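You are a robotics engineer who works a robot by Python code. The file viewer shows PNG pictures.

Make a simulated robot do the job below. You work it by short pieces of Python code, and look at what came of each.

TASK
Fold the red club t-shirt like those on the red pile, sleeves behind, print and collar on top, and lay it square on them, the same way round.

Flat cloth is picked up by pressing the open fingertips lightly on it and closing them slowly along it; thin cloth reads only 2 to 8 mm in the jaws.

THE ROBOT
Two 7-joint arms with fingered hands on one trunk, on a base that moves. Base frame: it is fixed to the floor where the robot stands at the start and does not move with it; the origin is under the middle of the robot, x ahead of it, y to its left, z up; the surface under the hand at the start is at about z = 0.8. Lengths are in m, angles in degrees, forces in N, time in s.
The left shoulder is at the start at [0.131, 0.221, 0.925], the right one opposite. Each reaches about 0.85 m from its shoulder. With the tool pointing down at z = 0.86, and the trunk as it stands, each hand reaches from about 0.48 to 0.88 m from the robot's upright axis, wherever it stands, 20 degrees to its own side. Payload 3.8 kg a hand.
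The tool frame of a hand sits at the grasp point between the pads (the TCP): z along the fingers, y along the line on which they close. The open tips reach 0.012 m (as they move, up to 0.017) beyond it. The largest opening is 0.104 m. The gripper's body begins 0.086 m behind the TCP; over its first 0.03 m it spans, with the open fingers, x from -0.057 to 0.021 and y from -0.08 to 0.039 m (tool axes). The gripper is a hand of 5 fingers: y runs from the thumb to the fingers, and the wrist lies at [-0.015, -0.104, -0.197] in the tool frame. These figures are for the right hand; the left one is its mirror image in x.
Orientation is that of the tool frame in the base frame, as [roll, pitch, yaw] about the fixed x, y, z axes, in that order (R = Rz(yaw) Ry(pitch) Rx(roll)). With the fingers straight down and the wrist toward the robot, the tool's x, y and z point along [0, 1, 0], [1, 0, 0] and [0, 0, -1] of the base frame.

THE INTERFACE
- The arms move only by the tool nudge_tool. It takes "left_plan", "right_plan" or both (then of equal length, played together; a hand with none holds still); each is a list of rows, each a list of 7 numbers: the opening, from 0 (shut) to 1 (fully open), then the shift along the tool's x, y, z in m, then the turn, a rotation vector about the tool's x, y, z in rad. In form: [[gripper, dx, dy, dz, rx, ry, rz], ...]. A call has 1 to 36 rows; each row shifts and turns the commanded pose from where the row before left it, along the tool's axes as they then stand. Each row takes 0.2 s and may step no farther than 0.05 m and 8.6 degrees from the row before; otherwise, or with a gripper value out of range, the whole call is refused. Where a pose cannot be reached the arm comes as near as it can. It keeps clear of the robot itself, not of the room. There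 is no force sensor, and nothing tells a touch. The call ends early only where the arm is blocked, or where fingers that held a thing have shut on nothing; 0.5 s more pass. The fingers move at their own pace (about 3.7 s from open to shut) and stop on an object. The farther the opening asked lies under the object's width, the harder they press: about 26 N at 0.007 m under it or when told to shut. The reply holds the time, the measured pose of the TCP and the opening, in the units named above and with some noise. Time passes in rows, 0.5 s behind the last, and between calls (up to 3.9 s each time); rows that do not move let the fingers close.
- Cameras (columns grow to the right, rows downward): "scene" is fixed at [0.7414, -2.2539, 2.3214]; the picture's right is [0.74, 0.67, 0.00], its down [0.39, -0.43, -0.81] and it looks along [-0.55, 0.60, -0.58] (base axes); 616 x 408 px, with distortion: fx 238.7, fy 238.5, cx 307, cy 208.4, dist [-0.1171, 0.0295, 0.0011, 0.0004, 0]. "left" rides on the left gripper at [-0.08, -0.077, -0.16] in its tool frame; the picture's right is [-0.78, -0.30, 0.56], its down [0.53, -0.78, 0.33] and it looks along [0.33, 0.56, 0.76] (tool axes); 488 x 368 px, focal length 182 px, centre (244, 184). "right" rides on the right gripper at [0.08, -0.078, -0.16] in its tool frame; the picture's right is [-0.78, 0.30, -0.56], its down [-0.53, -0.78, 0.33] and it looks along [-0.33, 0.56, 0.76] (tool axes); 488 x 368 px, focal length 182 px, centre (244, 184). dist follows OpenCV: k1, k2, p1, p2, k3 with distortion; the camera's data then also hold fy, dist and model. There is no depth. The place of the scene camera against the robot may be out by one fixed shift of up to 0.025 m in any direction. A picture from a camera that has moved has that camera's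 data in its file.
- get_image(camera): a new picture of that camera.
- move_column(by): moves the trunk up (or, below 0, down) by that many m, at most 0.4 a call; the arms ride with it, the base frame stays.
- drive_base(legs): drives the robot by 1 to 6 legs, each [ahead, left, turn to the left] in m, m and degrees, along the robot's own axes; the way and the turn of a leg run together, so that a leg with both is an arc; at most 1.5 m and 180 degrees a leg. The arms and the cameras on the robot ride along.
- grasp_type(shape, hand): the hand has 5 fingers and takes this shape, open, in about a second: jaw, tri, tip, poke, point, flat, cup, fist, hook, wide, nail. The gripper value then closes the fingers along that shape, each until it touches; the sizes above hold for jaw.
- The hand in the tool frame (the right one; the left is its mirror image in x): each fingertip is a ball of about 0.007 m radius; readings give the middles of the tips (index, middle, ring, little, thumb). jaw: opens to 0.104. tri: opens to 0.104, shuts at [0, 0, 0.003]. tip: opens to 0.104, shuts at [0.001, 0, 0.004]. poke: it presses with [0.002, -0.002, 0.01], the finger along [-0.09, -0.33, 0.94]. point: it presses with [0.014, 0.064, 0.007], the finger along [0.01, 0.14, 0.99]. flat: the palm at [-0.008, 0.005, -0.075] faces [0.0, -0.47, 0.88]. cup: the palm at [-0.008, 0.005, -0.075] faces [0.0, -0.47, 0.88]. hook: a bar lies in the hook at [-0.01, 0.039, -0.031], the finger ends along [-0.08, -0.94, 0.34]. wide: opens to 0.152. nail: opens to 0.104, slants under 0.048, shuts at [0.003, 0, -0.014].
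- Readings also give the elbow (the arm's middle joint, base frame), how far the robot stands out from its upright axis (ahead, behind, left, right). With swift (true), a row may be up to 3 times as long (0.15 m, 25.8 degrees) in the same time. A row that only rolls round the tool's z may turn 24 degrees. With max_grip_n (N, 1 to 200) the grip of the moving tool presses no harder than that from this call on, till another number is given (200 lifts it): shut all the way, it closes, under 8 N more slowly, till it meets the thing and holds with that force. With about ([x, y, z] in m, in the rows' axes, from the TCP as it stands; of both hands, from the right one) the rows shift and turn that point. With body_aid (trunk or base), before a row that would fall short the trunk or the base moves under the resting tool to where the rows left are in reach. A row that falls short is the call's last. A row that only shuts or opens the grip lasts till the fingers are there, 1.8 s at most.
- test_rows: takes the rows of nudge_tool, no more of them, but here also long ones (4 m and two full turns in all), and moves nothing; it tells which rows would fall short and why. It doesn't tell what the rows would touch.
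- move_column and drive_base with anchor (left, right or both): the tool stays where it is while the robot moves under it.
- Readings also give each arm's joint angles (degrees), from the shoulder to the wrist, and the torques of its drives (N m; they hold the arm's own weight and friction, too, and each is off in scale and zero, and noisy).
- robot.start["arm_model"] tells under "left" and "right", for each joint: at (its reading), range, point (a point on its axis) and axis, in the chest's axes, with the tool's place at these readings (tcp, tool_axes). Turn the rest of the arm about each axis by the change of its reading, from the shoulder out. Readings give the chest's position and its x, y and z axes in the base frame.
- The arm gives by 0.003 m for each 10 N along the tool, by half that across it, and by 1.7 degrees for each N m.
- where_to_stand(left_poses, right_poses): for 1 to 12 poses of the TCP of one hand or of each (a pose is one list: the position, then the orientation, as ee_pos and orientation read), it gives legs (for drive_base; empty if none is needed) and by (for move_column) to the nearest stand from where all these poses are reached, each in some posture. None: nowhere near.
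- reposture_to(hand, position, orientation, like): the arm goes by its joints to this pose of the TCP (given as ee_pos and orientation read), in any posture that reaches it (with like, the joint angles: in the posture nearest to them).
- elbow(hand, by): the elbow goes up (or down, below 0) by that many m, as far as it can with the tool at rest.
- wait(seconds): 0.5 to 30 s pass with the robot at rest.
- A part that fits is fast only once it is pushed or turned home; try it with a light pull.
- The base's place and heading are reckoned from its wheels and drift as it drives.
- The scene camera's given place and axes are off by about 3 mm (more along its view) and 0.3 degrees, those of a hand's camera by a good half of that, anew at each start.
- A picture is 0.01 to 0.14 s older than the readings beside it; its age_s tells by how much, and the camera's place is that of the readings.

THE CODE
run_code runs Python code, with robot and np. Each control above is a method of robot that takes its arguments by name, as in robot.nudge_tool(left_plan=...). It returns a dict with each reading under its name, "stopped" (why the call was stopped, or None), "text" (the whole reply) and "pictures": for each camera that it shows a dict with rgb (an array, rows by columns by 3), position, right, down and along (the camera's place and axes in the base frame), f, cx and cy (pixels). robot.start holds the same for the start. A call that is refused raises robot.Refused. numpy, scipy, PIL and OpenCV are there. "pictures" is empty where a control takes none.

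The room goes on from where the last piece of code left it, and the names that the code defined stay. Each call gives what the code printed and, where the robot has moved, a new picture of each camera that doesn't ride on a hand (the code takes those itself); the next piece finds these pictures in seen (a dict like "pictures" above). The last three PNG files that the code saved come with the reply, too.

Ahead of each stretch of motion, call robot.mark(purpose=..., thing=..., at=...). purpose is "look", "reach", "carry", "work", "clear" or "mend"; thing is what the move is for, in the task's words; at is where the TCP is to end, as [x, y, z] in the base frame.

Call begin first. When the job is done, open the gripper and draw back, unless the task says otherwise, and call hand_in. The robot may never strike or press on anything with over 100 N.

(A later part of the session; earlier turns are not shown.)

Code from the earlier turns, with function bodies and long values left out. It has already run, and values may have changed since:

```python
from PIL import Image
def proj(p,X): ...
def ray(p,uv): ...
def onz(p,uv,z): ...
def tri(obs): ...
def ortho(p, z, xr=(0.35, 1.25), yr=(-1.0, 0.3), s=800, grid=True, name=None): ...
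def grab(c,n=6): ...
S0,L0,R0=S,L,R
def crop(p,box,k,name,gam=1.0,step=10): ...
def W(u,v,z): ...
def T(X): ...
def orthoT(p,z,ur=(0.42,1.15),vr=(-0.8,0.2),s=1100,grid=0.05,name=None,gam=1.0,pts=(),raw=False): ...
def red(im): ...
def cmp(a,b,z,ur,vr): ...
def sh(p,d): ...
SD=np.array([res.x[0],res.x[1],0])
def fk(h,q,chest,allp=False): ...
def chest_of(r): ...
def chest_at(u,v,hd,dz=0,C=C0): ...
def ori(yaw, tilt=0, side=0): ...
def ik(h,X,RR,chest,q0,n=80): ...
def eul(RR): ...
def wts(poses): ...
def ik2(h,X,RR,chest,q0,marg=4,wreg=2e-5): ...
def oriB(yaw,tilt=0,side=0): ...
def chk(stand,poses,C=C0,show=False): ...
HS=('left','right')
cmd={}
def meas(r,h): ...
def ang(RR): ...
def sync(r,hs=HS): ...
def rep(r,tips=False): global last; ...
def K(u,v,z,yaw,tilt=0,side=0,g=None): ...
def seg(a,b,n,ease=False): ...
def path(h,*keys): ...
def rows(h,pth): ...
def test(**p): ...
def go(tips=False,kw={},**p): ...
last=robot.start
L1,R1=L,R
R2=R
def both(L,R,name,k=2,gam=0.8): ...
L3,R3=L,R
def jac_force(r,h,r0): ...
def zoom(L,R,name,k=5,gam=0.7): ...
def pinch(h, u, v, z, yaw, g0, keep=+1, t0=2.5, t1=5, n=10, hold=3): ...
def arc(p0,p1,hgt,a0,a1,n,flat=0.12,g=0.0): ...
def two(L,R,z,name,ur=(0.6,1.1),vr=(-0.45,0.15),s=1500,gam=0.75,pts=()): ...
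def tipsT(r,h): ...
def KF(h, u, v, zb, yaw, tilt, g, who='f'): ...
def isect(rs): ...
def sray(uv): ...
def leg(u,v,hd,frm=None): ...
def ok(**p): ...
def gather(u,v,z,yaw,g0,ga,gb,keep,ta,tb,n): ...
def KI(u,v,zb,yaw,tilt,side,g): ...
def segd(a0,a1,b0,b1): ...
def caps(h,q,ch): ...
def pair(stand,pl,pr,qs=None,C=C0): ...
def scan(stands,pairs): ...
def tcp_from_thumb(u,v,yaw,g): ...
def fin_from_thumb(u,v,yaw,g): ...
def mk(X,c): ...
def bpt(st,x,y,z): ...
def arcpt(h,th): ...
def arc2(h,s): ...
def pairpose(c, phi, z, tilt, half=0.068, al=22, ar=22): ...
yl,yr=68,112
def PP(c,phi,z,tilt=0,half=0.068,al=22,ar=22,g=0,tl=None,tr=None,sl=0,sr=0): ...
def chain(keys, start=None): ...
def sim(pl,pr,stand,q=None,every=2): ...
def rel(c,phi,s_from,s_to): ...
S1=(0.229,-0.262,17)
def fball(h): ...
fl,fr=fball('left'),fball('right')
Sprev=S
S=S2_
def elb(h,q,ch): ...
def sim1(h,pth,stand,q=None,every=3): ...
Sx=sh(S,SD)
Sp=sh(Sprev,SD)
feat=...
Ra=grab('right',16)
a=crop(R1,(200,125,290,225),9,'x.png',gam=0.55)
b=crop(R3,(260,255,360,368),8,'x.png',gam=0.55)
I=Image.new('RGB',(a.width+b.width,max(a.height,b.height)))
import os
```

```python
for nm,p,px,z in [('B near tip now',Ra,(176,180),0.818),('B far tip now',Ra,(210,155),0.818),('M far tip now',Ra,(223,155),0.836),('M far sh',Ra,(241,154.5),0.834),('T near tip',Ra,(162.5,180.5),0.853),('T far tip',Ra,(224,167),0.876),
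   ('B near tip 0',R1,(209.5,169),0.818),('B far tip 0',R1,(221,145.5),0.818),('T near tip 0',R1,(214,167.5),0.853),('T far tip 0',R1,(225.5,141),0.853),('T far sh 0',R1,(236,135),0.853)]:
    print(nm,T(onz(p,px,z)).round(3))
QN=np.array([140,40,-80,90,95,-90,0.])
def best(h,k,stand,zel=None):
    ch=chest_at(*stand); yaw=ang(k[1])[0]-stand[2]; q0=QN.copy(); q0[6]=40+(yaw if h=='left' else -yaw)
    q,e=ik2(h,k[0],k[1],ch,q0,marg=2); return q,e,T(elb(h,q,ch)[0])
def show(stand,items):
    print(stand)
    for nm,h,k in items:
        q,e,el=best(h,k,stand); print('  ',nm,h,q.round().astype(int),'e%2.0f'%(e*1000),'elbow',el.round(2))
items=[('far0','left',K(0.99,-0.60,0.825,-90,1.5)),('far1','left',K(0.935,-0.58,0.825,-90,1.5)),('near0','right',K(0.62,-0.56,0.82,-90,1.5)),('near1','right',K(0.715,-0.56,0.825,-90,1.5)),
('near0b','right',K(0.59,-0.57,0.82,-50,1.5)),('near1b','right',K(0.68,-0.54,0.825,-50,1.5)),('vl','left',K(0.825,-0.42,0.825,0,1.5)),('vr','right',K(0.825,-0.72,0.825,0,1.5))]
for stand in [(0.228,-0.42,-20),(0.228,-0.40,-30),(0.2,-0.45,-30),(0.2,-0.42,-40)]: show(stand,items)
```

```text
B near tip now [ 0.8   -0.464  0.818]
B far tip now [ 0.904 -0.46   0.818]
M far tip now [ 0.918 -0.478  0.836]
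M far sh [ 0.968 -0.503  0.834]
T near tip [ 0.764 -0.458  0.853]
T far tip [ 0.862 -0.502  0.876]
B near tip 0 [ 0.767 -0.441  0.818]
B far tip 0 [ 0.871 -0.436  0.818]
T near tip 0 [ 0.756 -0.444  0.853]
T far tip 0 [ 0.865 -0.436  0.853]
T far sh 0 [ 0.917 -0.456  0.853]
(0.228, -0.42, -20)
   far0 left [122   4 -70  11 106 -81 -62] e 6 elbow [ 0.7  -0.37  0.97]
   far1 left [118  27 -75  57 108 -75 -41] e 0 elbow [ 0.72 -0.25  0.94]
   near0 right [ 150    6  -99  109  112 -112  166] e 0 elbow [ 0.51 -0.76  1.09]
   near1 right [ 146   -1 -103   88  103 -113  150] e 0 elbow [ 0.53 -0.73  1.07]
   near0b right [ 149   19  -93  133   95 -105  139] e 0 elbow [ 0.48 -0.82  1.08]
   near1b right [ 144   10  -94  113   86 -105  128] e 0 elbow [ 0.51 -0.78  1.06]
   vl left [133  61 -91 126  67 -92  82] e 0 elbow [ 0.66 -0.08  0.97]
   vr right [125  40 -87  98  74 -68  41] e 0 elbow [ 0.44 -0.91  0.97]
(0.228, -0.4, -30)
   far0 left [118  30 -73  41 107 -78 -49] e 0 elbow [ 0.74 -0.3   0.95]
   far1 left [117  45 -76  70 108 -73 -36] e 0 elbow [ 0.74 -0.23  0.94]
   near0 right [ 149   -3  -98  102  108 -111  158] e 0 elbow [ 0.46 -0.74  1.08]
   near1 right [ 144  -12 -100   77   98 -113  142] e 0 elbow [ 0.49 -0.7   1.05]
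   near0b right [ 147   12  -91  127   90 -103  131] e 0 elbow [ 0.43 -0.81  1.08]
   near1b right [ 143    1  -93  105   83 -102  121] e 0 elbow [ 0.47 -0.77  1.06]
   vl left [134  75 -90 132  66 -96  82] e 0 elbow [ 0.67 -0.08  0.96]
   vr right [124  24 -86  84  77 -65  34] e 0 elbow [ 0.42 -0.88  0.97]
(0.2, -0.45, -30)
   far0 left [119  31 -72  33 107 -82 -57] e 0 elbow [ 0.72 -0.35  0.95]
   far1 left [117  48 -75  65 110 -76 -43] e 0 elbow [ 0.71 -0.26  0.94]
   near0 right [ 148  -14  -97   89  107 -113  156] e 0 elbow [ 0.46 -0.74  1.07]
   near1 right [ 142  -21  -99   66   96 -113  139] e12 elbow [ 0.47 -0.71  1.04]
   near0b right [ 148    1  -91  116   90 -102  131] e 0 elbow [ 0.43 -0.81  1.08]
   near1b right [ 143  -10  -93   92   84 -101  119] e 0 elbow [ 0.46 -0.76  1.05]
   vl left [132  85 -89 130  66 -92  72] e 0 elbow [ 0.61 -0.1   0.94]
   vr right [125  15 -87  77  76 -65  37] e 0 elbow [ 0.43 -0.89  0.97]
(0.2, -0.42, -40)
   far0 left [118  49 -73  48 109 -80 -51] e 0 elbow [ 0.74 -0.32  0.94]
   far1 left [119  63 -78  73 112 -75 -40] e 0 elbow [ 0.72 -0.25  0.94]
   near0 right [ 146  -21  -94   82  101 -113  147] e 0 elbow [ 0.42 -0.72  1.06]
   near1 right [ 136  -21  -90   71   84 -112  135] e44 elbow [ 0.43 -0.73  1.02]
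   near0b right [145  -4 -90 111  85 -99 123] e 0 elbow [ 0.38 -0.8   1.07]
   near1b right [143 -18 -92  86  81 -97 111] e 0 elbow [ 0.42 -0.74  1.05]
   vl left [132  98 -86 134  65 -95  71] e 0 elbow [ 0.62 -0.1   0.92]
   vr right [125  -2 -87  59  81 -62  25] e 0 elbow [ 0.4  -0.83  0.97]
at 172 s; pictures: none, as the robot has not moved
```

```python
pl=[KF('left',fl[0],fl[1],fl[2]+0.002+0.004*s,yl,16-6*s,0.27+0.18*s,'f') for s in (0.25,0.5,0.75,1)]
a=cmd['left']; cmd['left']=pl[-1]
pl+=path('left',(K(0.757,-0.128,0.875,yl-4,6,g=0.5),2),(K(0.79,-0.17,0.94,40,3,g=0.7),4),(K(0.87,-0.27,0.96,-15,1.5,g=1.0),8)); cmd['left']=a
robot.mark(purpose='mend',thing='reach for the displaced shirts of the red pile',at=W(0.99,-0.59,0.825).tolist())
q=sim1('left',pl,S1,every=6)
S4=(0.228,-0.42,-22)
for s in (0.33,0.66,1):
    stn=tuple(np.array(S1)+(np.array(S4)-np.array(S1))*s); print(stn)
    q=sim1('left',[pl[-1]],stn,q)
qq=None
for s in (0.33,0.66,1):
    stn=tuple(np.array(S1)+(np.array(S4)-np.array(S1))*s); qq=sim1('right',[cmd['right']],stn,qq)
if ok(left=pl): r=go(left=pl); print(T(r['left_elbow']),T(r['right_elbow']))
La=grab('left'); Rb=grab('right'); both(La,Rb,'a.png')
```

```text
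0 [ 145   -1 -106   93   84 -112  134] e 0 elbow [0.547 0.031 1.06 ] wrist [ 0.69 -0.26  0.99]
6 [ 149    4  -97   90   87 -109  118] e 0 elbow [0.529 0.054 1.082] wrist [ 0.69 -0.23  1.08]
12 [148   2 -90  78  83 -90  78] e 0 elbow [0.532 0.04  1.082] wrist [ 0.71 -0.23  1.14]
17 [141  -7 -83  57  88 -75  37] e 0 elbow [5.540e-01 1.000e-03 1.052e+00] wrist [ 0.77 -0.23  1.15]
(np.float64(0.22867), np.float64(-0.31414), np.float64(4.129999999999999))
0 [141  24 -85  83  86 -79  43] e 0 elbow [0.588 0.026 1.045] wrist [ 0.77 -0.23  1.15]
(np.float64(0.22834000000000002), np.float64(-0.36628), np.float64(-8.740000000000002))
0 [143  53 -85 100  85 -84  41] e 0 elbow [0.599 0.019 1.016] wrist [ 0.77 -0.23  1.15]
(np.float64(0.228), np.float64(-0.42), np.float64(-22.0))
0 [146  82 -82 109  85 -92  33] e 0 elbow [ 0.595 -0.023  0.963] wrist [ 0.77 -0.23  1.15]
0 [143  80 -73 118  99 -90  26] e 0 elbow [ 0.46  -0.803  0.968] wrist [ 0.64 -0.61  1.17]
0 [142  54 -76 112  96 -83  34] e 0 elbow [ 0.463 -0.846  1.017] wrist [ 0.64 -0.61  1.17]
0 [142  26 -77  99  94 -77  37] e 0 elbow [ 0.455 -0.86   1.052] wrist [ 0.64 -0.61  1.17]
t 176.3 stopped None base [ 0.229 -0.262] 17.0 chest [ 0.323 -0.235  0.941] [-0.041, 0.415]
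  left [ 0.8697 -0.2696  0.9604] [-15.2   1.8   0. ] err [-0.3  0.4  0.4] w 0.0972 q [142.0, -6.0, -84.0, 59.0, 89.0, -74.0, 37.0] tq [15.89, 3.44, 6.56, -2.27, -0.56, 0.66, -0.02]
  right [ 0.7396 -0.5585  0.9807] [20.1  3.2 -0.1] err [-0.4  1.5  0.7] w 0.1041 q [148.0, 103.0, -68.0, 118.0, 100.0, -102.0, 14.0] tq [3.4, -5.77, 5.63, -1.8, -0.15, 0.83, 0.09]
[0.55427749 0.00580371 1.0558    ] [ 0.46833659 -0.72467982  0.912     ]
at 178 s; pictures: scene, a.png
```

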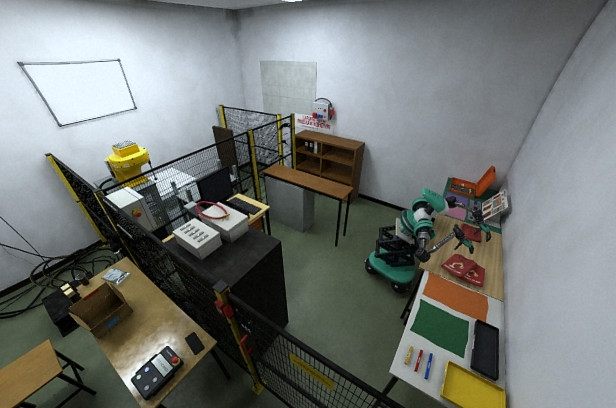

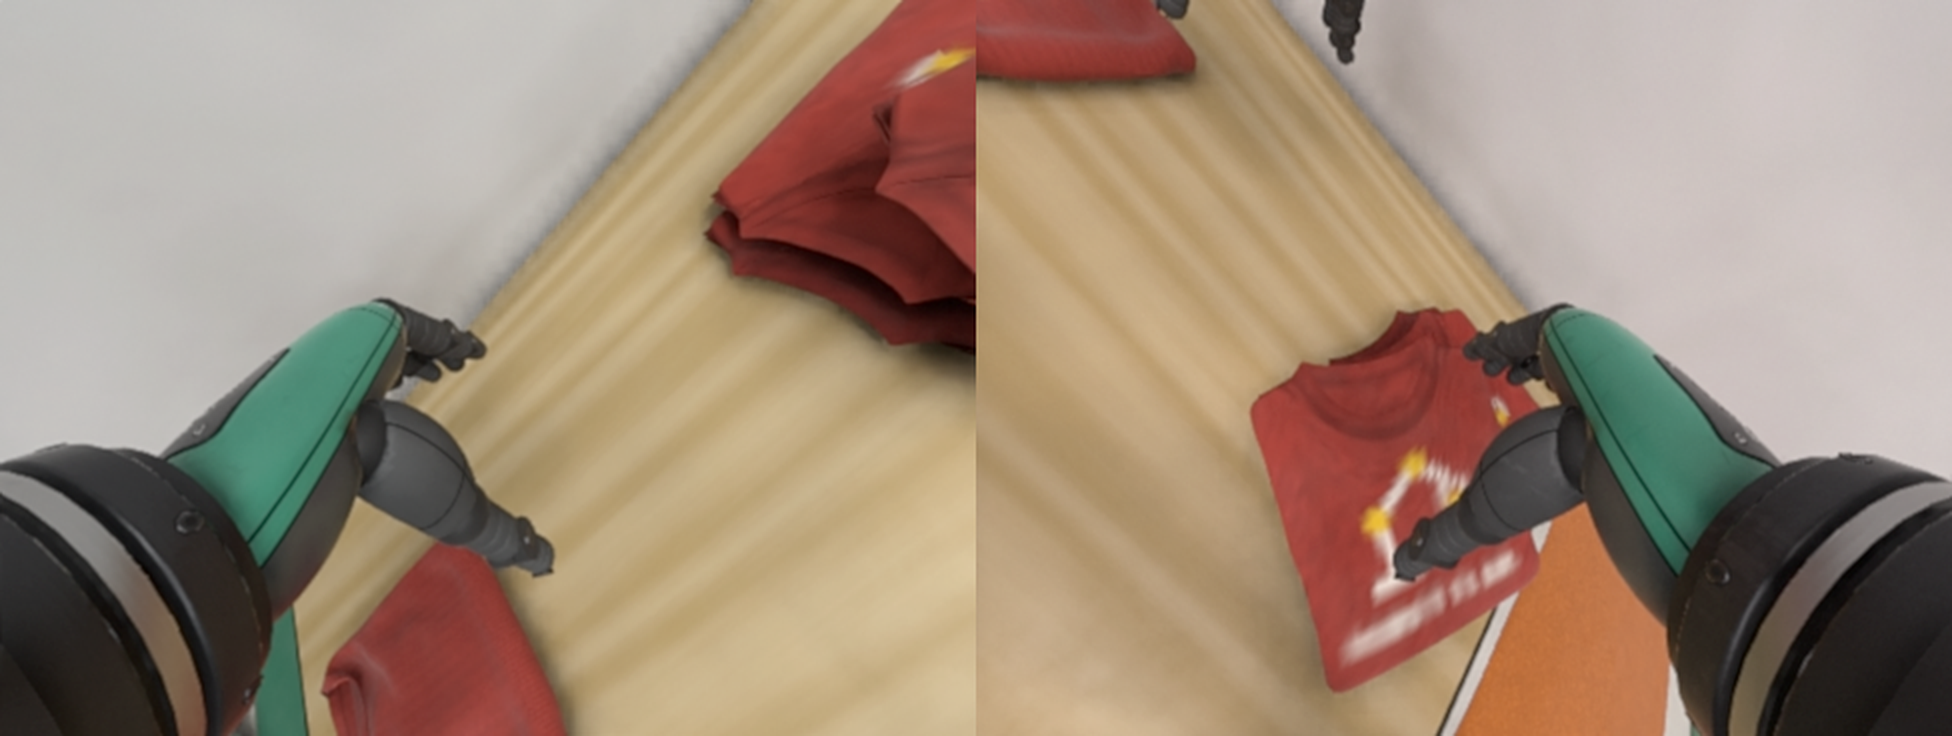

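```python
for nm,a,b in [('B near',(444.5,172.5),(176,180)),('B far',(367,137),(210,155)),('M far tip',(370.5,118.5),(223,155)),('M far sh',(357,98),(241,154.5)),('T far tip',(438,94),(224,167))]:
    X,e=tri([(La,a),(Rb,b)]); print(nm,T(X).round(3),e)
lg=leg(*S4); print(lg)
r=robot.drive_base(legs=[lg],anchor='both'); sync(r); rep(r); print(T(r['left_elbow']),T(r['right_elbow']))
L=grab('left');R=grab('right'); both(L,R,'a.png')
```

```text
B near [ 0.805 -0.464  0.814] [array([0.9, 2.1]), array([ 1.5, -0.2])]
B far [ 0.907 -0.46   0.818] [array([0.6, 1.7]), array([ 1.2, -0.3])]
M far tip [ 0.916 -0.479  0.838] [array([0.3, 0.8]), array([ 0.5, -0.1])]
M far sh [ 0.961 -0.502  0.839] [array([ 0., -0.]), array([-0.,  0.])]
T far tip [ 0.855 -0.503  0.885] [array([0.6, 1.9]), array([ 1.1, -0.3])]
[0.005882569803214869, -0.16055565091074944, -39.05]
t 185.6 stopped None base [ 0.232 -0.424] -22.8 chest [ 0.318 -0.459  0.941] [-0.04, 0.416]
  left [ 0.8701 -0.2786  0.9601] [-15.8   1.6  -0.1] err [0. 0. 0.] w 0.0972 q [147.0, 82.0, -82.0, 110.0, 86.0, -93.0, 33.0] tq [9.42, -6.72, 7.13, -1.22, -0.49, 0.56, -0.01]
  right [ 0.7374 -0.5659  0.9801] [19.   3.1  0.1] err [0. 0. 0.] w 0.1041 q [142.0, 26.0, -77.0, 99.0, 94.0, -77.0, 38.0] tq [14.16, 1.47, 7.56, -3.42, -0.45, 0.74, 0.06]
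[ 0.59750954 -0.02717341  0.962     ] [ 0.45105488 -0.86487533  1.052     ]
at 187 s; pictures: scene, a.png
```

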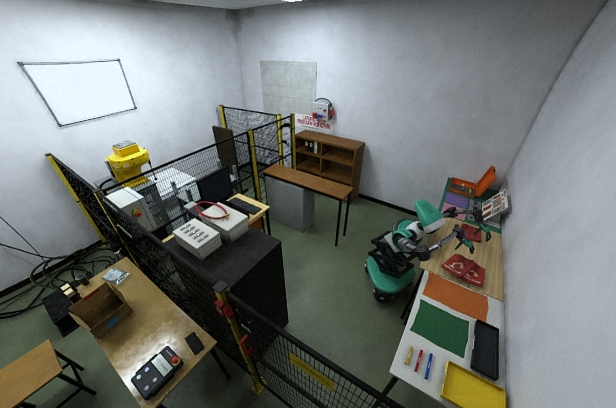

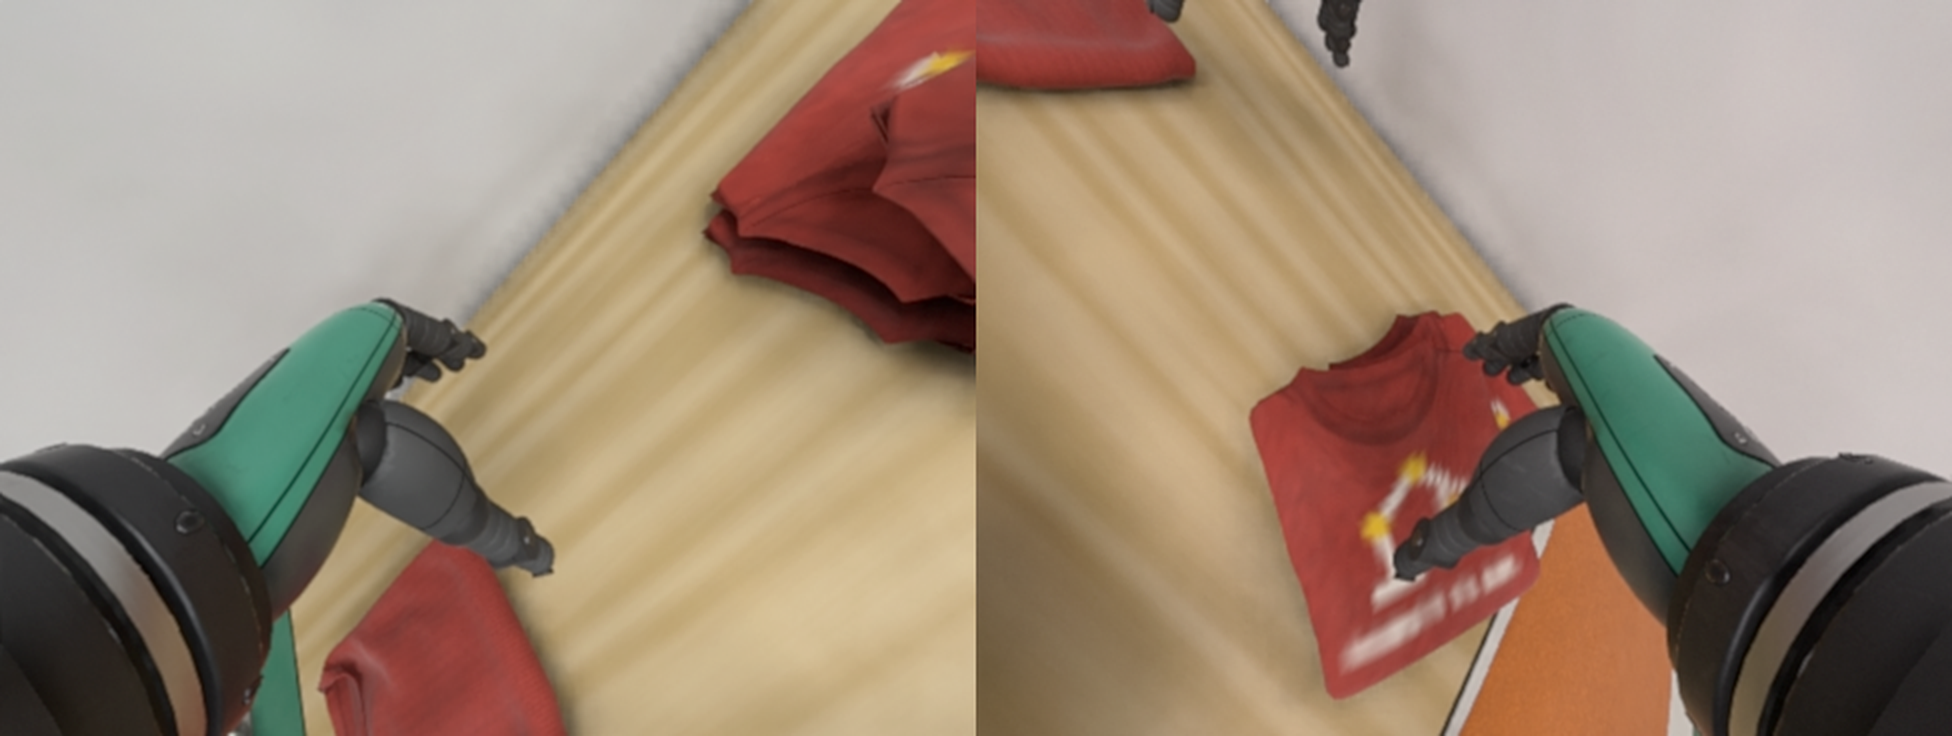

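```python
for nm,a,b in [('B near',(443.5,171.5),(176.5,182.5)),('B far',(366,136),(209.5,157.5)),('M far tip',(369.5,117.5),(222.5,157.5)),('M far sh',(356,97),(240.5,157))]:
    X,e=tri([(L,a),(R,b)]); print(nm,T(X).round(3),e)
S4=(0.232,-0.424,-22.8)
pl=path('left',(K(0.93,-0.45,0.95,-55,1.5,g=1),8),(K(0.985,-0.595,0.92,-88,1.5,g=1),7),(K(0.985,-0.595,0.885,-88,1.5,g=1),2))
pr=path('right',(K(0.66,-0.585,0.95,-40,1.5,g=1),8),(K(0.605,-0.575,0.90,-88,1.5,g=1),7),(K(0.605,-0.575,0.875,-88,1.5,g=1),2))
ex_l=[K(0.985,-0.595,0.826,-88,1.5,g=1),K(0.935,-0.58,0.826,-88,1.5,g=1)];ex_r=[K(0.605,-0.575,0.818,-88,1.5,g=1),K(0.712,-0.585,0.83,-88,1.5,g=1)]
test(left=pl+ex_l,right=pr+ex_r)
q=sim(pl+ex_l,pr+ex_r,S4)
```

```text
B near [ 0.804 -0.475  0.807] [array([1. , 2.2]), array([ 1.6, -0.2])]
B far [ 0.909 -0.473  0.809] [array([1. , 2.7]), array([ 2. , -0.5])]
M far tip [ 0.918 -0.492  0.83 ] [array([0.7, 1.9]), array([ 1.3, -0.3])]
M far sh [ 0.965 -0.518  0.829] [array([0.4, 1.2]), array([ 0.9, -0.3])]
left 19 max step 0.059 4.9
right 19 max step 0.108 7.4
left hand would fall short: row 15 (row 15: the arm is stretched; short by 0.007 m and 1.0 degrees; another posture of the arm reaches the last pose; with body_aid the robot looks for a place from which the rows are in reach)
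right hand would fall short: row 12, 13, 14, 15, 16, 17, 18, 19 (row 12: the arm would meet the robot's body; short by 0.013 m and 8.0 degrees; another posture of the arm reaches the last pose; with body_aid the robot looks for a place from which the rows are in reach)
left fingertips at the last pose, as now bent (base frame): [[1.017, -0.49, 0.825], [1.034, -0.489, 0.824], [1.049, -0.487, 0.828], [1.065, -0.48, 0.847], [1.001, -0.375, 0.823]]
right fingertips at the last pose, as now bent (base frame): [[0.808, -0.528, 0.829], [0.791, -0.531, 0.828], [0.776, -0.535, 0.832], [0.759, -0.535, 0.851], [0.78, -0.413, 0.827]]
0 [146  80 -83 108  87 -90  30] e 0 el [ 0.61 -0.04  0.97] [144  26 -78 103  92 -79  48] e 0 el [ 0.45 -0.87  1.06] 174
2 [143  74 -83 104  91 -85  23] e 0 el [ 0.63 -0.06  0.98] [148  26 -81 108  90 -86  66] e 0 el [ 0.44 -0.86  1.08] 151
4 [141  68 -83  97  95 -81  15] e 0 el [ 0.65 -0.08  0.99] [152  24 -83 110  90 -93  82] e 0 el [ 0.44 -0.85  1.09] 136
6 [138  60 -83  89  99 -78   5] e 0 el [ 0.68 -0.11  0.99] [ 155   21  -85  111   93 -101   98] e 0 el [ 0.44 -0.83  1.11] 130
8 [135  52 -82  80 103 -77  -6] e 0 el [ 0.7  -0.15  1.  ] [ 158   18  -87  111   98 -107  113] e 0 el [ 0.44 -0.82  1.12] 131
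10 [133  43 -81  68 106 -77 -18] e 0 el [ 0.71 -0.2   1.  ] [ 159   14  -90  110  104 -112  128] e 0 el [ 0.45 -0.8   1.12] 140
12 [131  31 -79  51 110 -80 -33] e 0 el [ 0.72 -0.26  1.  ] [ 162   10  -94  108  112 -113  142] e 0 el [ 0.45 -0.78  1.13] 144
14 [132   7 -78  11 112 -88 -57] e 3 el [ 0.7  -0.37  1.01] [ 164    7  -98  107  121 -113  155] e 0 el [ 0.45 -0.76  1.14] 62
16 [127  16 -78  27 112 -83 -51] e 0 el [ 0.72 -0.33  0.99] [ 163    6  -99  109  120 -110  157] e 0 el [ 0.45 -0.76  1.14] 96
18 [120  36 -79  66 110 -71 -36] e 0 el [ 0.73 -0.23  0.95] [ 154   -3 -109   90  109 -105  145] e 0 el [ 0.5  -0.73  1.1 ] 19
at 189 s; pictures: scene
```

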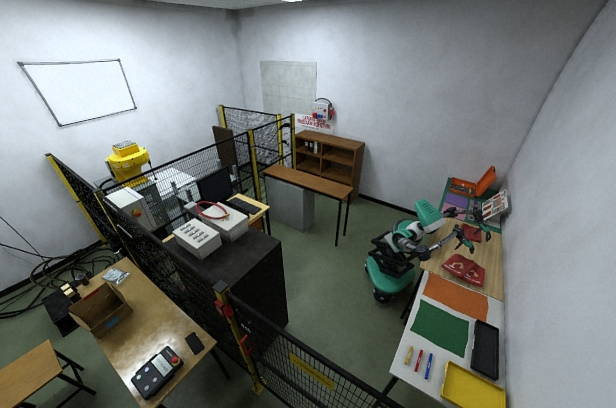

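```python
# top shirt's pose now, from the right camera (heights from the earlier triangulation)
for nm,px,z in [('near closed',(179,348.5),0.820),('near sh',(137,205.5),0.838),('j1',(200.5,263.5),0.845),('j2',(218.5,234.5),0.859),('far closed',(281,289),0.864)]:
    print(nm,T(onz(R,px,z)).round(3))
def pushsim(c0,th0,rb,dv,c=0.075,n=200):
    p=np.array(c0,float);th=np.radians(th0);v=np.array(dv)/n
    for i in range(n):
        r_=np.array([[np.cos(th),-np.sin(th)],[np.sin(th),np.cos(th)]])@rb; x,y=r_
        D=c*c+x*x+y*y; vx=((c*c+x*x)*v[0]+x*y*v[1])/D; vy=(x*y*v[0]+(c*c+y*y)*v[1])/D; w=(x*vy-y*vx)/c/c
        p+=[vx,vy];th+=w
    return p.round(3),round(np.degrees(th),1)
for a in (0.01,0.025,0.04):
    for dv in [(0.10,-0.04),(0.10,-0.055),(0.10,-0.07)]:
        print(a,dv,[pushsim((0.762,-0.615),-26,np.array([-0.1,-a]),dv,c) for c in (0.05,0.08)])
def KX(h,u,v,zb,yaw,tilt,side,g):
    # pose from the index ball's centre
    RR=ori(yaw,tilt,side); return (W(u,v,zb)-RR@np.array([0.006 if h=='right' else -0.006,0.007+g*0.052,0.004]),RR,g)
for yw in (-45,-55,-65):
    pr=path('right',(K(0.66,-0.58,0.95,-15,1.5,g=1),8),(KX('right',0.635,-0.605,0.89,yw,1.5,0,1),7),(KX('right',0.635,-0.605,0.87,yw,1.5,0,1),2))
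    print(yw,ok(right=pr+[KX('right',0.635,-0.605,0.815,yw,1.5,0,1),KX('right',0.715,-0.65,0.83,yw,1.5,0,1),KX('right',0.715,-0.61,0.83,yw,1.5,0,1)]))
for sd in (4,-4):
    pl=path('left',(K(0.93,-0.45,0.95,-55,1.5,g=1),8),(K(0.985,-0.60,0.90,-88,1.5,sd,g=0.9),7),(K(0.987,-0.605,0.875,-88,1.5,sd,g=0.9),2))
    print(sd,T(pl[-1][1][:,2]).round(2),ok(left=pl+[K(0.987,-0.605,0.826,-88,1.5,sd,g=0.9)]))
```

```text
near closed [ 0.63  -0.659  0.82 ]
near sh [ 0.713 -0.472  0.838]
j1 [ 0.719 -0.601  0.845]
j2 [ 0.766 -0.59   0.859]
far closed [ 0.781 -0.743  0.864]
0.01 (0.1, -0.04) [(array([ 0.863, -0.652]), np.float64(-23.9)), (array([ 0.863, -0.653]), np.float64(-24.6))]
0.01 (0.1, -0.055) [(array([ 0.867, -0.649]), np.float64(-13.6)), (array([ 0.866, -0.656]), np.float64(-17.6))]
0.01 (0.1, -0.07) [(array([ 0.868, -0.646]), np.float64(-3.1)), (array([ 0.868, -0.658]), np.float64(-10.4))]
0.025 (0.1, -0.04) [(array([ 0.864, -0.632]), np.float64(-13.2)), (array([ 0.864, -0.639]), np.float64(-17.1))]
0.025 (0.1, -0.055) [(array([ 0.862, -0.629]), np.float64(-3.0)), (array([ 0.864, -0.641]), np.float64(-10.0))]
0.025 (0.1, -0.07) [(array([ 0.858, -0.627]), np.float64(6.9)), (array([ 0.862, -0.644]), np.float64(-2.9))]
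0.04 (0.1, -0.04) [(array([ 0.858, -0.616]), np.float64(-4.8)), (array([ 0.86 , -0.626]), np.float64(-10.8))]
0.04 (0.1, -0.055) [(array([ 0.851, -0.615]), np.float64(4.4)), (array([ 0.857, -0.629]), np.float64(-3.9))]
0.04 (0.1, -0.07) [(array([ 0.843, -0.615]), np.float64(13.1)), (array([ 0.853, -0.632]), np.float64(2.7))]
right hand would fall short: row 10, 11, 12, 13, 14, 15, 16, 17, 18, 19, 20 (row 10: the arm would meet the robot's body; short by 0.008 m and 3.0 degrees; another posture of the arm reaches the last pose; with body_aid the robot looks for a place from which the rows are in reach)
right fingertips at the last pose, as now bent (base frame): [[0.798, -0.496, 0.831], [0.787, -0.509, 0.83], [0.779, -0.523, 0.834], [0.767, -0.534, 0.853], [0.698, -0.43, 0.829]]
-45 False
right hand would fall short: row 10, 11, 12, 13, 14, 15, 16, 17, 18, 19, 20 (row 10: the arm would meet the robot's body; short by 0.009 m and 4.0 degrees; another posture of the arm reaches the last pose; with body_aid the robot looks for a place from which the rows are in reach)
right fingertips at the last pose, as now bent (base frame): [[0.798, -0.495, 0.831], [0.785, -0.506, 0.83], [0.775, -0.519, 0.834], [0.761, -0.527, 0.853], [0.711, -0.413, 0.829]]
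-55 False
right hand would fall short: row 10, 11, 12, 13, 14, 15, 16, 17, 18, 19, 20 (row 10: the arm would meet the robot's body; short by 0.008 m and 4.0 degrees; another posture of the arm reaches the last pose; with body_aid the robot looks for a place from which the rows are in reach)
right fingertips at the last pose, as now bent (base frame): [[0.798, -0.496, 0.831], [0.783, -0.504, 0.83], [0.771, -0.515, 0.834], [0.756, -0.521, 0.853], [0.727, -0.4, 0.829]]
-65 False
4 [ 0.07 -0.02 -1.  ] True
left hand would fall short: row 15 (row 15: the arm is stretched; short by 0.015 m and 3.0 degrees; no clear posture reaches the last pose from here; it does with the base 0.1 m ahead and 0.0 to the left; it does with the tool turned by [3.0, -15.0, 0.0] degrees about the base axes; with body_aid the robot looks for a place from which the rows are in reach)
left fingertips at the last pose, as now bent (base frame): [[1.071, -0.507, 0.826], [1.088, -0.506, 0.823], [1.104, -0.504, 0.826], [1.121, -0.497, 0.844], [1.056, -0.392, 0.823]]
-4 [-0.07 -0.03 -1.  ] False
at 191 s; pictures: scene
```

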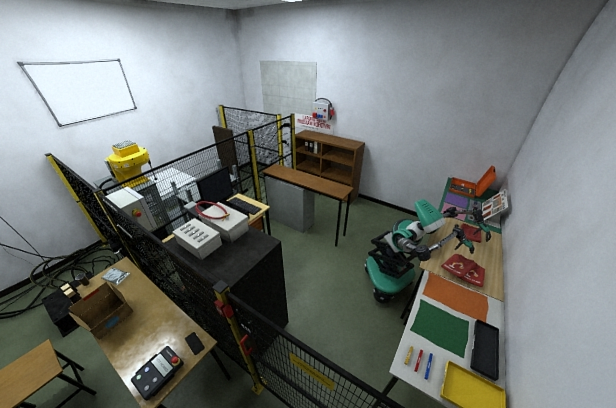

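```python
def okq(**p):
    r=robot.test_rows(**{h+'_plan':rows(h,p[h]) for h in p}); t=r['text']
    return 'OK' if t.startswith('every row') else t.split('\n')[0][:130]
for gg in (1.0,0.5,0.15):
  for yw in (-25,-45,-65,-85):
    pr=path('right',(K(0.69,-0.66,0.91,-5,1.5,g=gg),5),(KX('right',0.63,-0.635,0.86,yw*0.8,1.5,0,gg),7),(KX('right',0.635,-0.615,0.835,yw,1.5,0,gg),3))
    print(gg,yw,okq(right=pr+[KX('right',0.635,-0.615,0.815,yw,1.5,0,gg),KX('right',0.715,-0.66,0.83,yw,1.5,0,gg),KX('right',0.715,-0.62,0.83,yw,1.5,0,gg)]))
```

```text
1.0 -25 right hand would fall short: row 10, 11, 12, 13, 14, 15, 16 (row 10: the arm would meet the robot's body; short by 0.008 m and 1.0
1.0 -45 right hand would fall short: row 10, 11, 12, 13, 14, 15, 16 (row 10: the arm would meet the robot's body; short by 0.014 m and 3.0
1.0 -65 right hand would fall short: row 10, 11, 12, 13, 14, 15, 16 (row 10: the arm would meet the robot's body; short by 0.014 m and 5.0
1.0 -85 right hand would fall short: row 11, 12, 13 (row 11: the arm would meet the robot's body; short by 0.017 m and 9.0 degrees; anothe
0.5 -25 right hand would fall short: row 12, 13, 14, 15 (row 12: the arm would meet the robot's body; short by 0.015 m and 2.0 degrees; an
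0.5 -45 right hand would fall short: row 11, 12, 13, 14, 15, 16 (row 11: the arm would meet the robot's body; short by 0.007 m and 2.0 deg
0.5 -65 right hand would fall short: row 11, 12, 13 (row 11: the arm would meet the robot's body; short by 0.004 m and 2.0 degrees; anothe
0.5 -85 OK
0.15 -25 OK
0.15 -45 OK
0.15 -65 OK
0.15 -85 OK
at 194 s; pictures: scene
```

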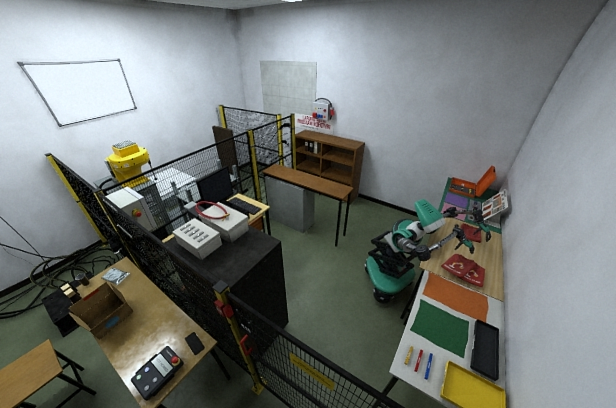

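```python
gr=0.52
pr=path('right',(K(0.69,-0.65,0.915,-8,1.5,g=0.8),6),(KX('right',0.632,-0.625,0.875,-68,1.5,0,gr),8),(KX('right',0.626,-0.597,0.85,-87,1.5,0,gr),3))
pl=path('left',(K(0.93,-0.45,0.95,-55,1.5,2,g=0.95),8),(K(0.985,-0.60,0.905,-88,1.5,4,g=0.9),7),(K(0.988,-0.608,0.875,-89,1.5,4,g=0.9),2))
ex_r=[KX('right',0.628,-0.595,0.814,-87,1.5,0,gr),KX('right',0.716,-0.655,0.83,-89,1.5,0,gr),KX('right',0.716,-0.615,0.83,-89,1.5,0,gr)]
ex_l=[K(0.988,-0.608,0.824,-89,1.5,4,g=0.9),K(0.936,-0.608,0.824,-89,1.5,2,g=0.9),K(0.936,-0.568,0.824,-89,1.5,2,g=0.9)]
print(okq(left=pl+ex_l,right=pr+ex_r)); q=sim(pl+ex_l,pr+ex_r,S4,every=3)
robot.mark(purpose='mend',thing='reach for the displaced shirts of the red pile',at=W(0.622,-0.56,0.818).tolist())
if ok(left=pl,right=pr): r=go(left=pl,right=pr); print(T(r['left_elbow']),T(r['right_elbow']))
L=grab('left');R=grab('right'); both(L,R,'b.png')
pts=[tipsT(last,h)[i] for h in HS for i in (0,1,2,4)]
two(L,R,0.83,'a.png',ur=(0.58,1.03),vr=(-0.78,-0.42),s=2200,pts=pts)
```

```text
right hand would fall short: row 14 (row 14: the arm would meet the robot's body; short by 0.012 m and 7.0 degrees; another postur
0 [146  80 -83 109  87 -90  30] e 0 el [ 0.61 -0.04  0.97] [142  29 -78 104  92 -78  44] e 0 el [ 0.44 -0.88  1.05] 186
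3 [142  71 -83 101  92 -83  19] e 0 el [ 0.64 -0.07  0.98] [143  36 -81 114  88 -81  58] e 0 el [ 0.42 -0.9   1.04] 186
6 [139  60 -83  90  97 -78   5] e 0 el [ 0.67 -0.11  0.99] [145  38 -85 121  84 -89  77] e 0 el [ 0.4  -0.91  1.05] 180
9 [134  48 -82  77 102 -75 -11] e 0 el [ 0.7  -0.17  1.  ] [ 150   29  -88  123   88 -102  106] e 0 el [ 0.43 -0.87  1.08] 162
12 [130  33 -80  57 107 -76 -31] e 0 el [ 0.72 -0.24  0.99] [ 152   18  -90  119   99 -111  133] e 0 el [ 0.45 -0.83  1.1 ] 170
15 [127  18 -78  33 110 -79 -50] e 0 el [ 0.72 -0.32  0.99] [ 155    7  -95  111  111 -113  154] e 0 el [ 0.48 -0.78  1.11] 91
18 [120  31 -80  63 109 -70 -37] e 0 el [ 0.73 -0.26  0.95] [ 150    5 -106   94  103 -109  145] e 0 el [ 0.5  -0.77  1.08] 19
19 [119  38 -80  69 109 -71 -38] e 0 el [ 0.73 -0.22  0.95] [ 150   -2 -105   89  105 -111  147] e 0 el [ 0.51 -0.74  1.08] 19
right hand would fall short: row 14 (row 14: the arm would meet the robot's body; short by 0.012 m and 7.0 degrees; another posture of the arm reaches the last pose; with body_aid the robot looks for a place from which the rows are in reach)
left fingertips at the last pose, as now bent (base frame): [[1.072, -0.509, 0.874], [1.089, -0.509, 0.874], [1.105, -0.507, 0.879], [1.119, -0.501, 0.899], [1.059, -0.394, 0.872]]
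right fingertips at the last pose, as now bent (base frame): [[0.713, -0.521, 0.852], [0.696, -0.523, 0.851], [0.681, -0.528, 0.855], [0.665, -0.528, 0.874], [0.683, -0.405, 0.85]]
at 198 s; pictures: scene, b.png, a.png
```

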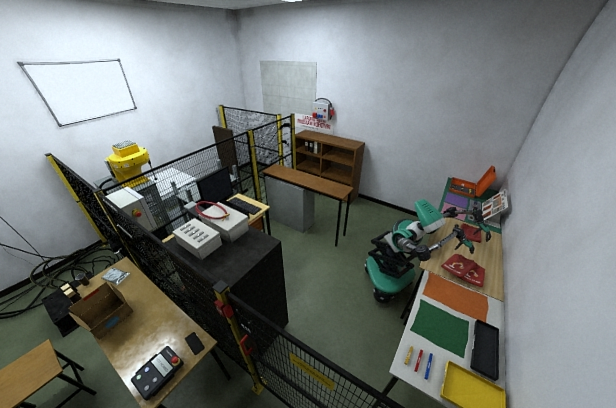

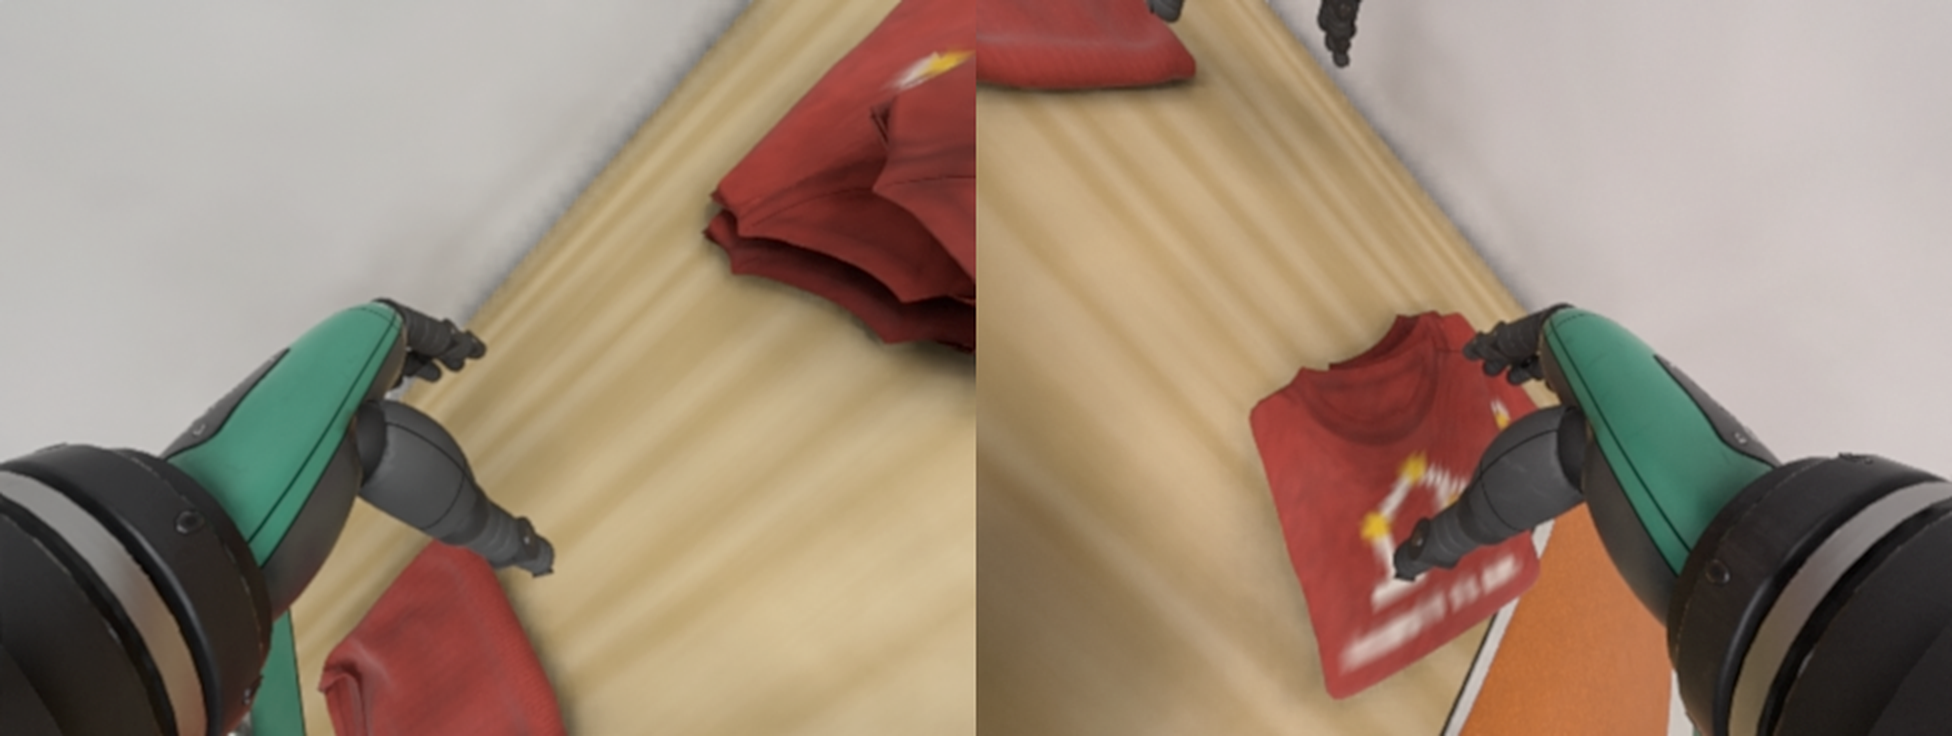

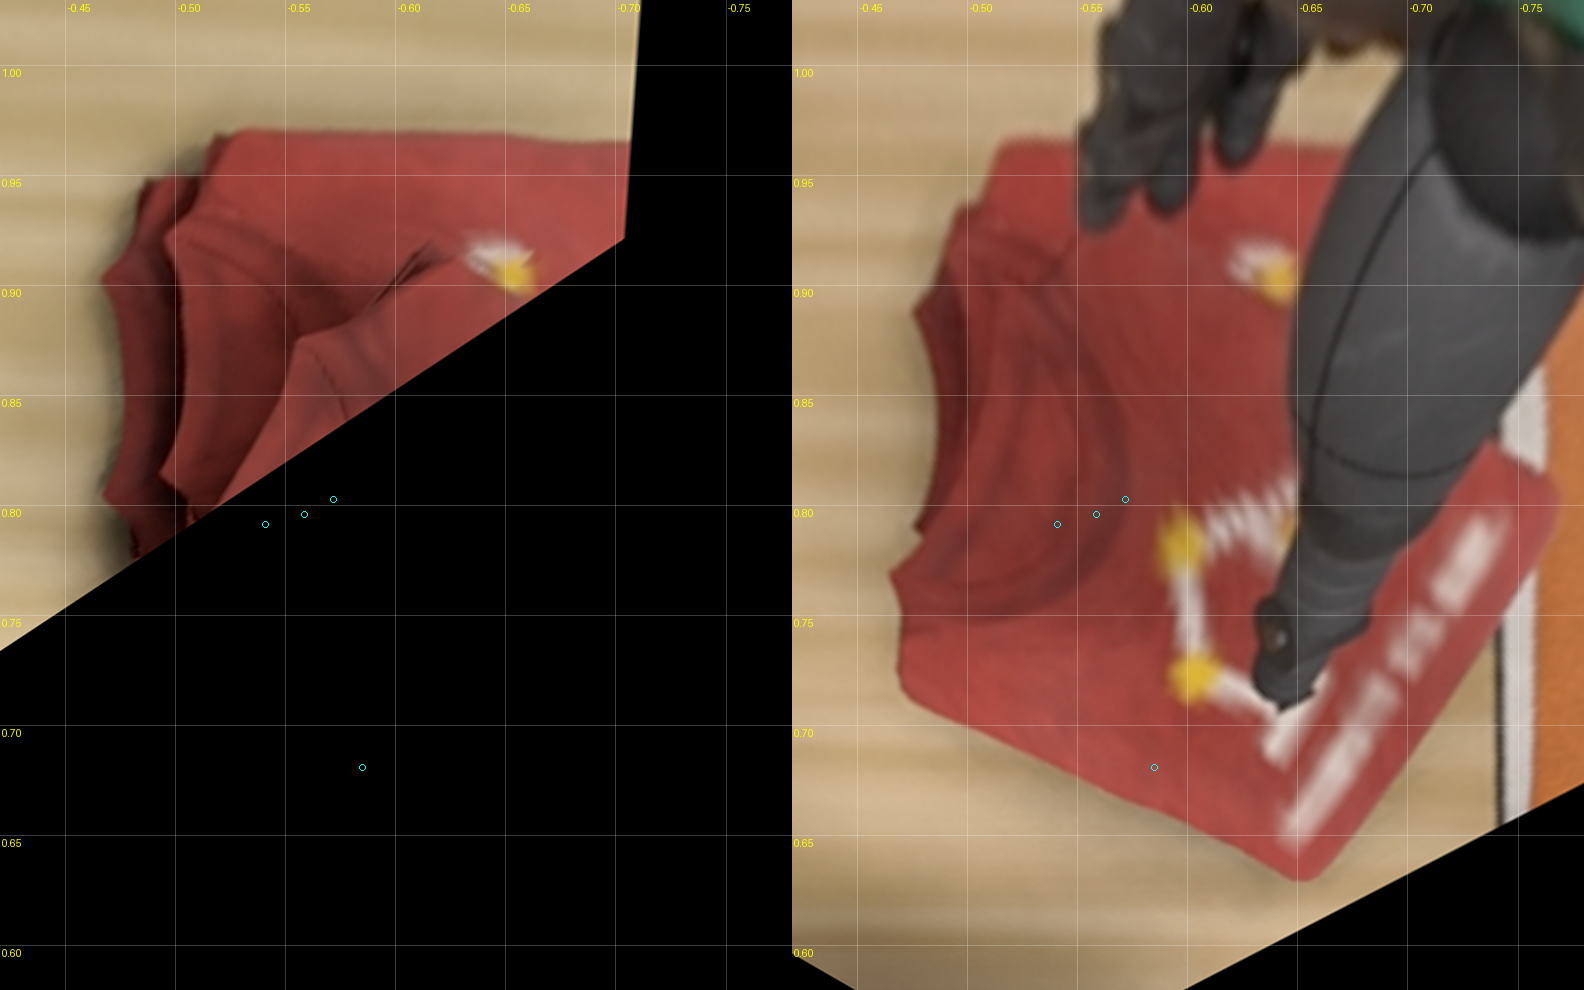

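```python
gr=0.5
pr=path('right',(K(0.70,-0.66,0.905,-8,1.5,g=0.7),6),(KX('right',0.645,-0.655,0.856,-68,1.5,0,gr),8),(KX('right',0.628,-0.60,0.838,-87,1.5,0,gr),3))
ex_r=[KX('right',0.629,-0.597,0.814,-87,1.5,0,gr),KX('right',0.716,-0.655,0.83,-89,1.5,0,gr),KX('right',0.716,-0.615,0.83,-89,1.5,0,gr)]
res=okq(left=pl+ex_l,right=pr+ex_r); print(res)
if res=='OK':
    r=go(left=pl,right=pr); print(T(r['left_elbow']),T(r['right_elbow']))
    L=grab('left');R=grab('right'); both(L,R,'b.png')
    pts=[tipsT(last,h)[i] for h in HS for i in (0,1,2,4)]
    two(L,R,0.83,'a.png',ur=(0.58,1.03),vr=(-0.78,-0.42),s=2200,pts=pts)
```

```text
OK
t 203.6 stopped None base [ 0.232 -0.424] -22.8 chest [ 0.317 -0.459  0.941] [-0.04, 0.416]
  left [ 0.9876 -0.6077  0.8753] [-89.1   1.6   3.9] err [-0.4  0.3  0.3] w 0.0909 q [126.0, 15.0, -77.0, 30.0, 109.0, -79.0, -52.0] tq [20.52, -0.35, 4.7, 1.21, 0.5, 0.6, 0.02]
  right [ 0.6196 -0.5672  0.8414] [-87.2   1.8   0. ] err [-0.6  0.   0.3] w 0.0525 q [156.0, 4.0, -100.0, 108.0, 114.0, -110.0, 159.0] tq [10.75, 4.87, 5.74, -4.03, -0.36, -0.64, -0.02]
[ 0.71638941 -0.33151444  0.983     ] [ 0.47979306 -0.75575633  1.1082    ]
at 204 s; pictures: scene, b.png, a.png
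```

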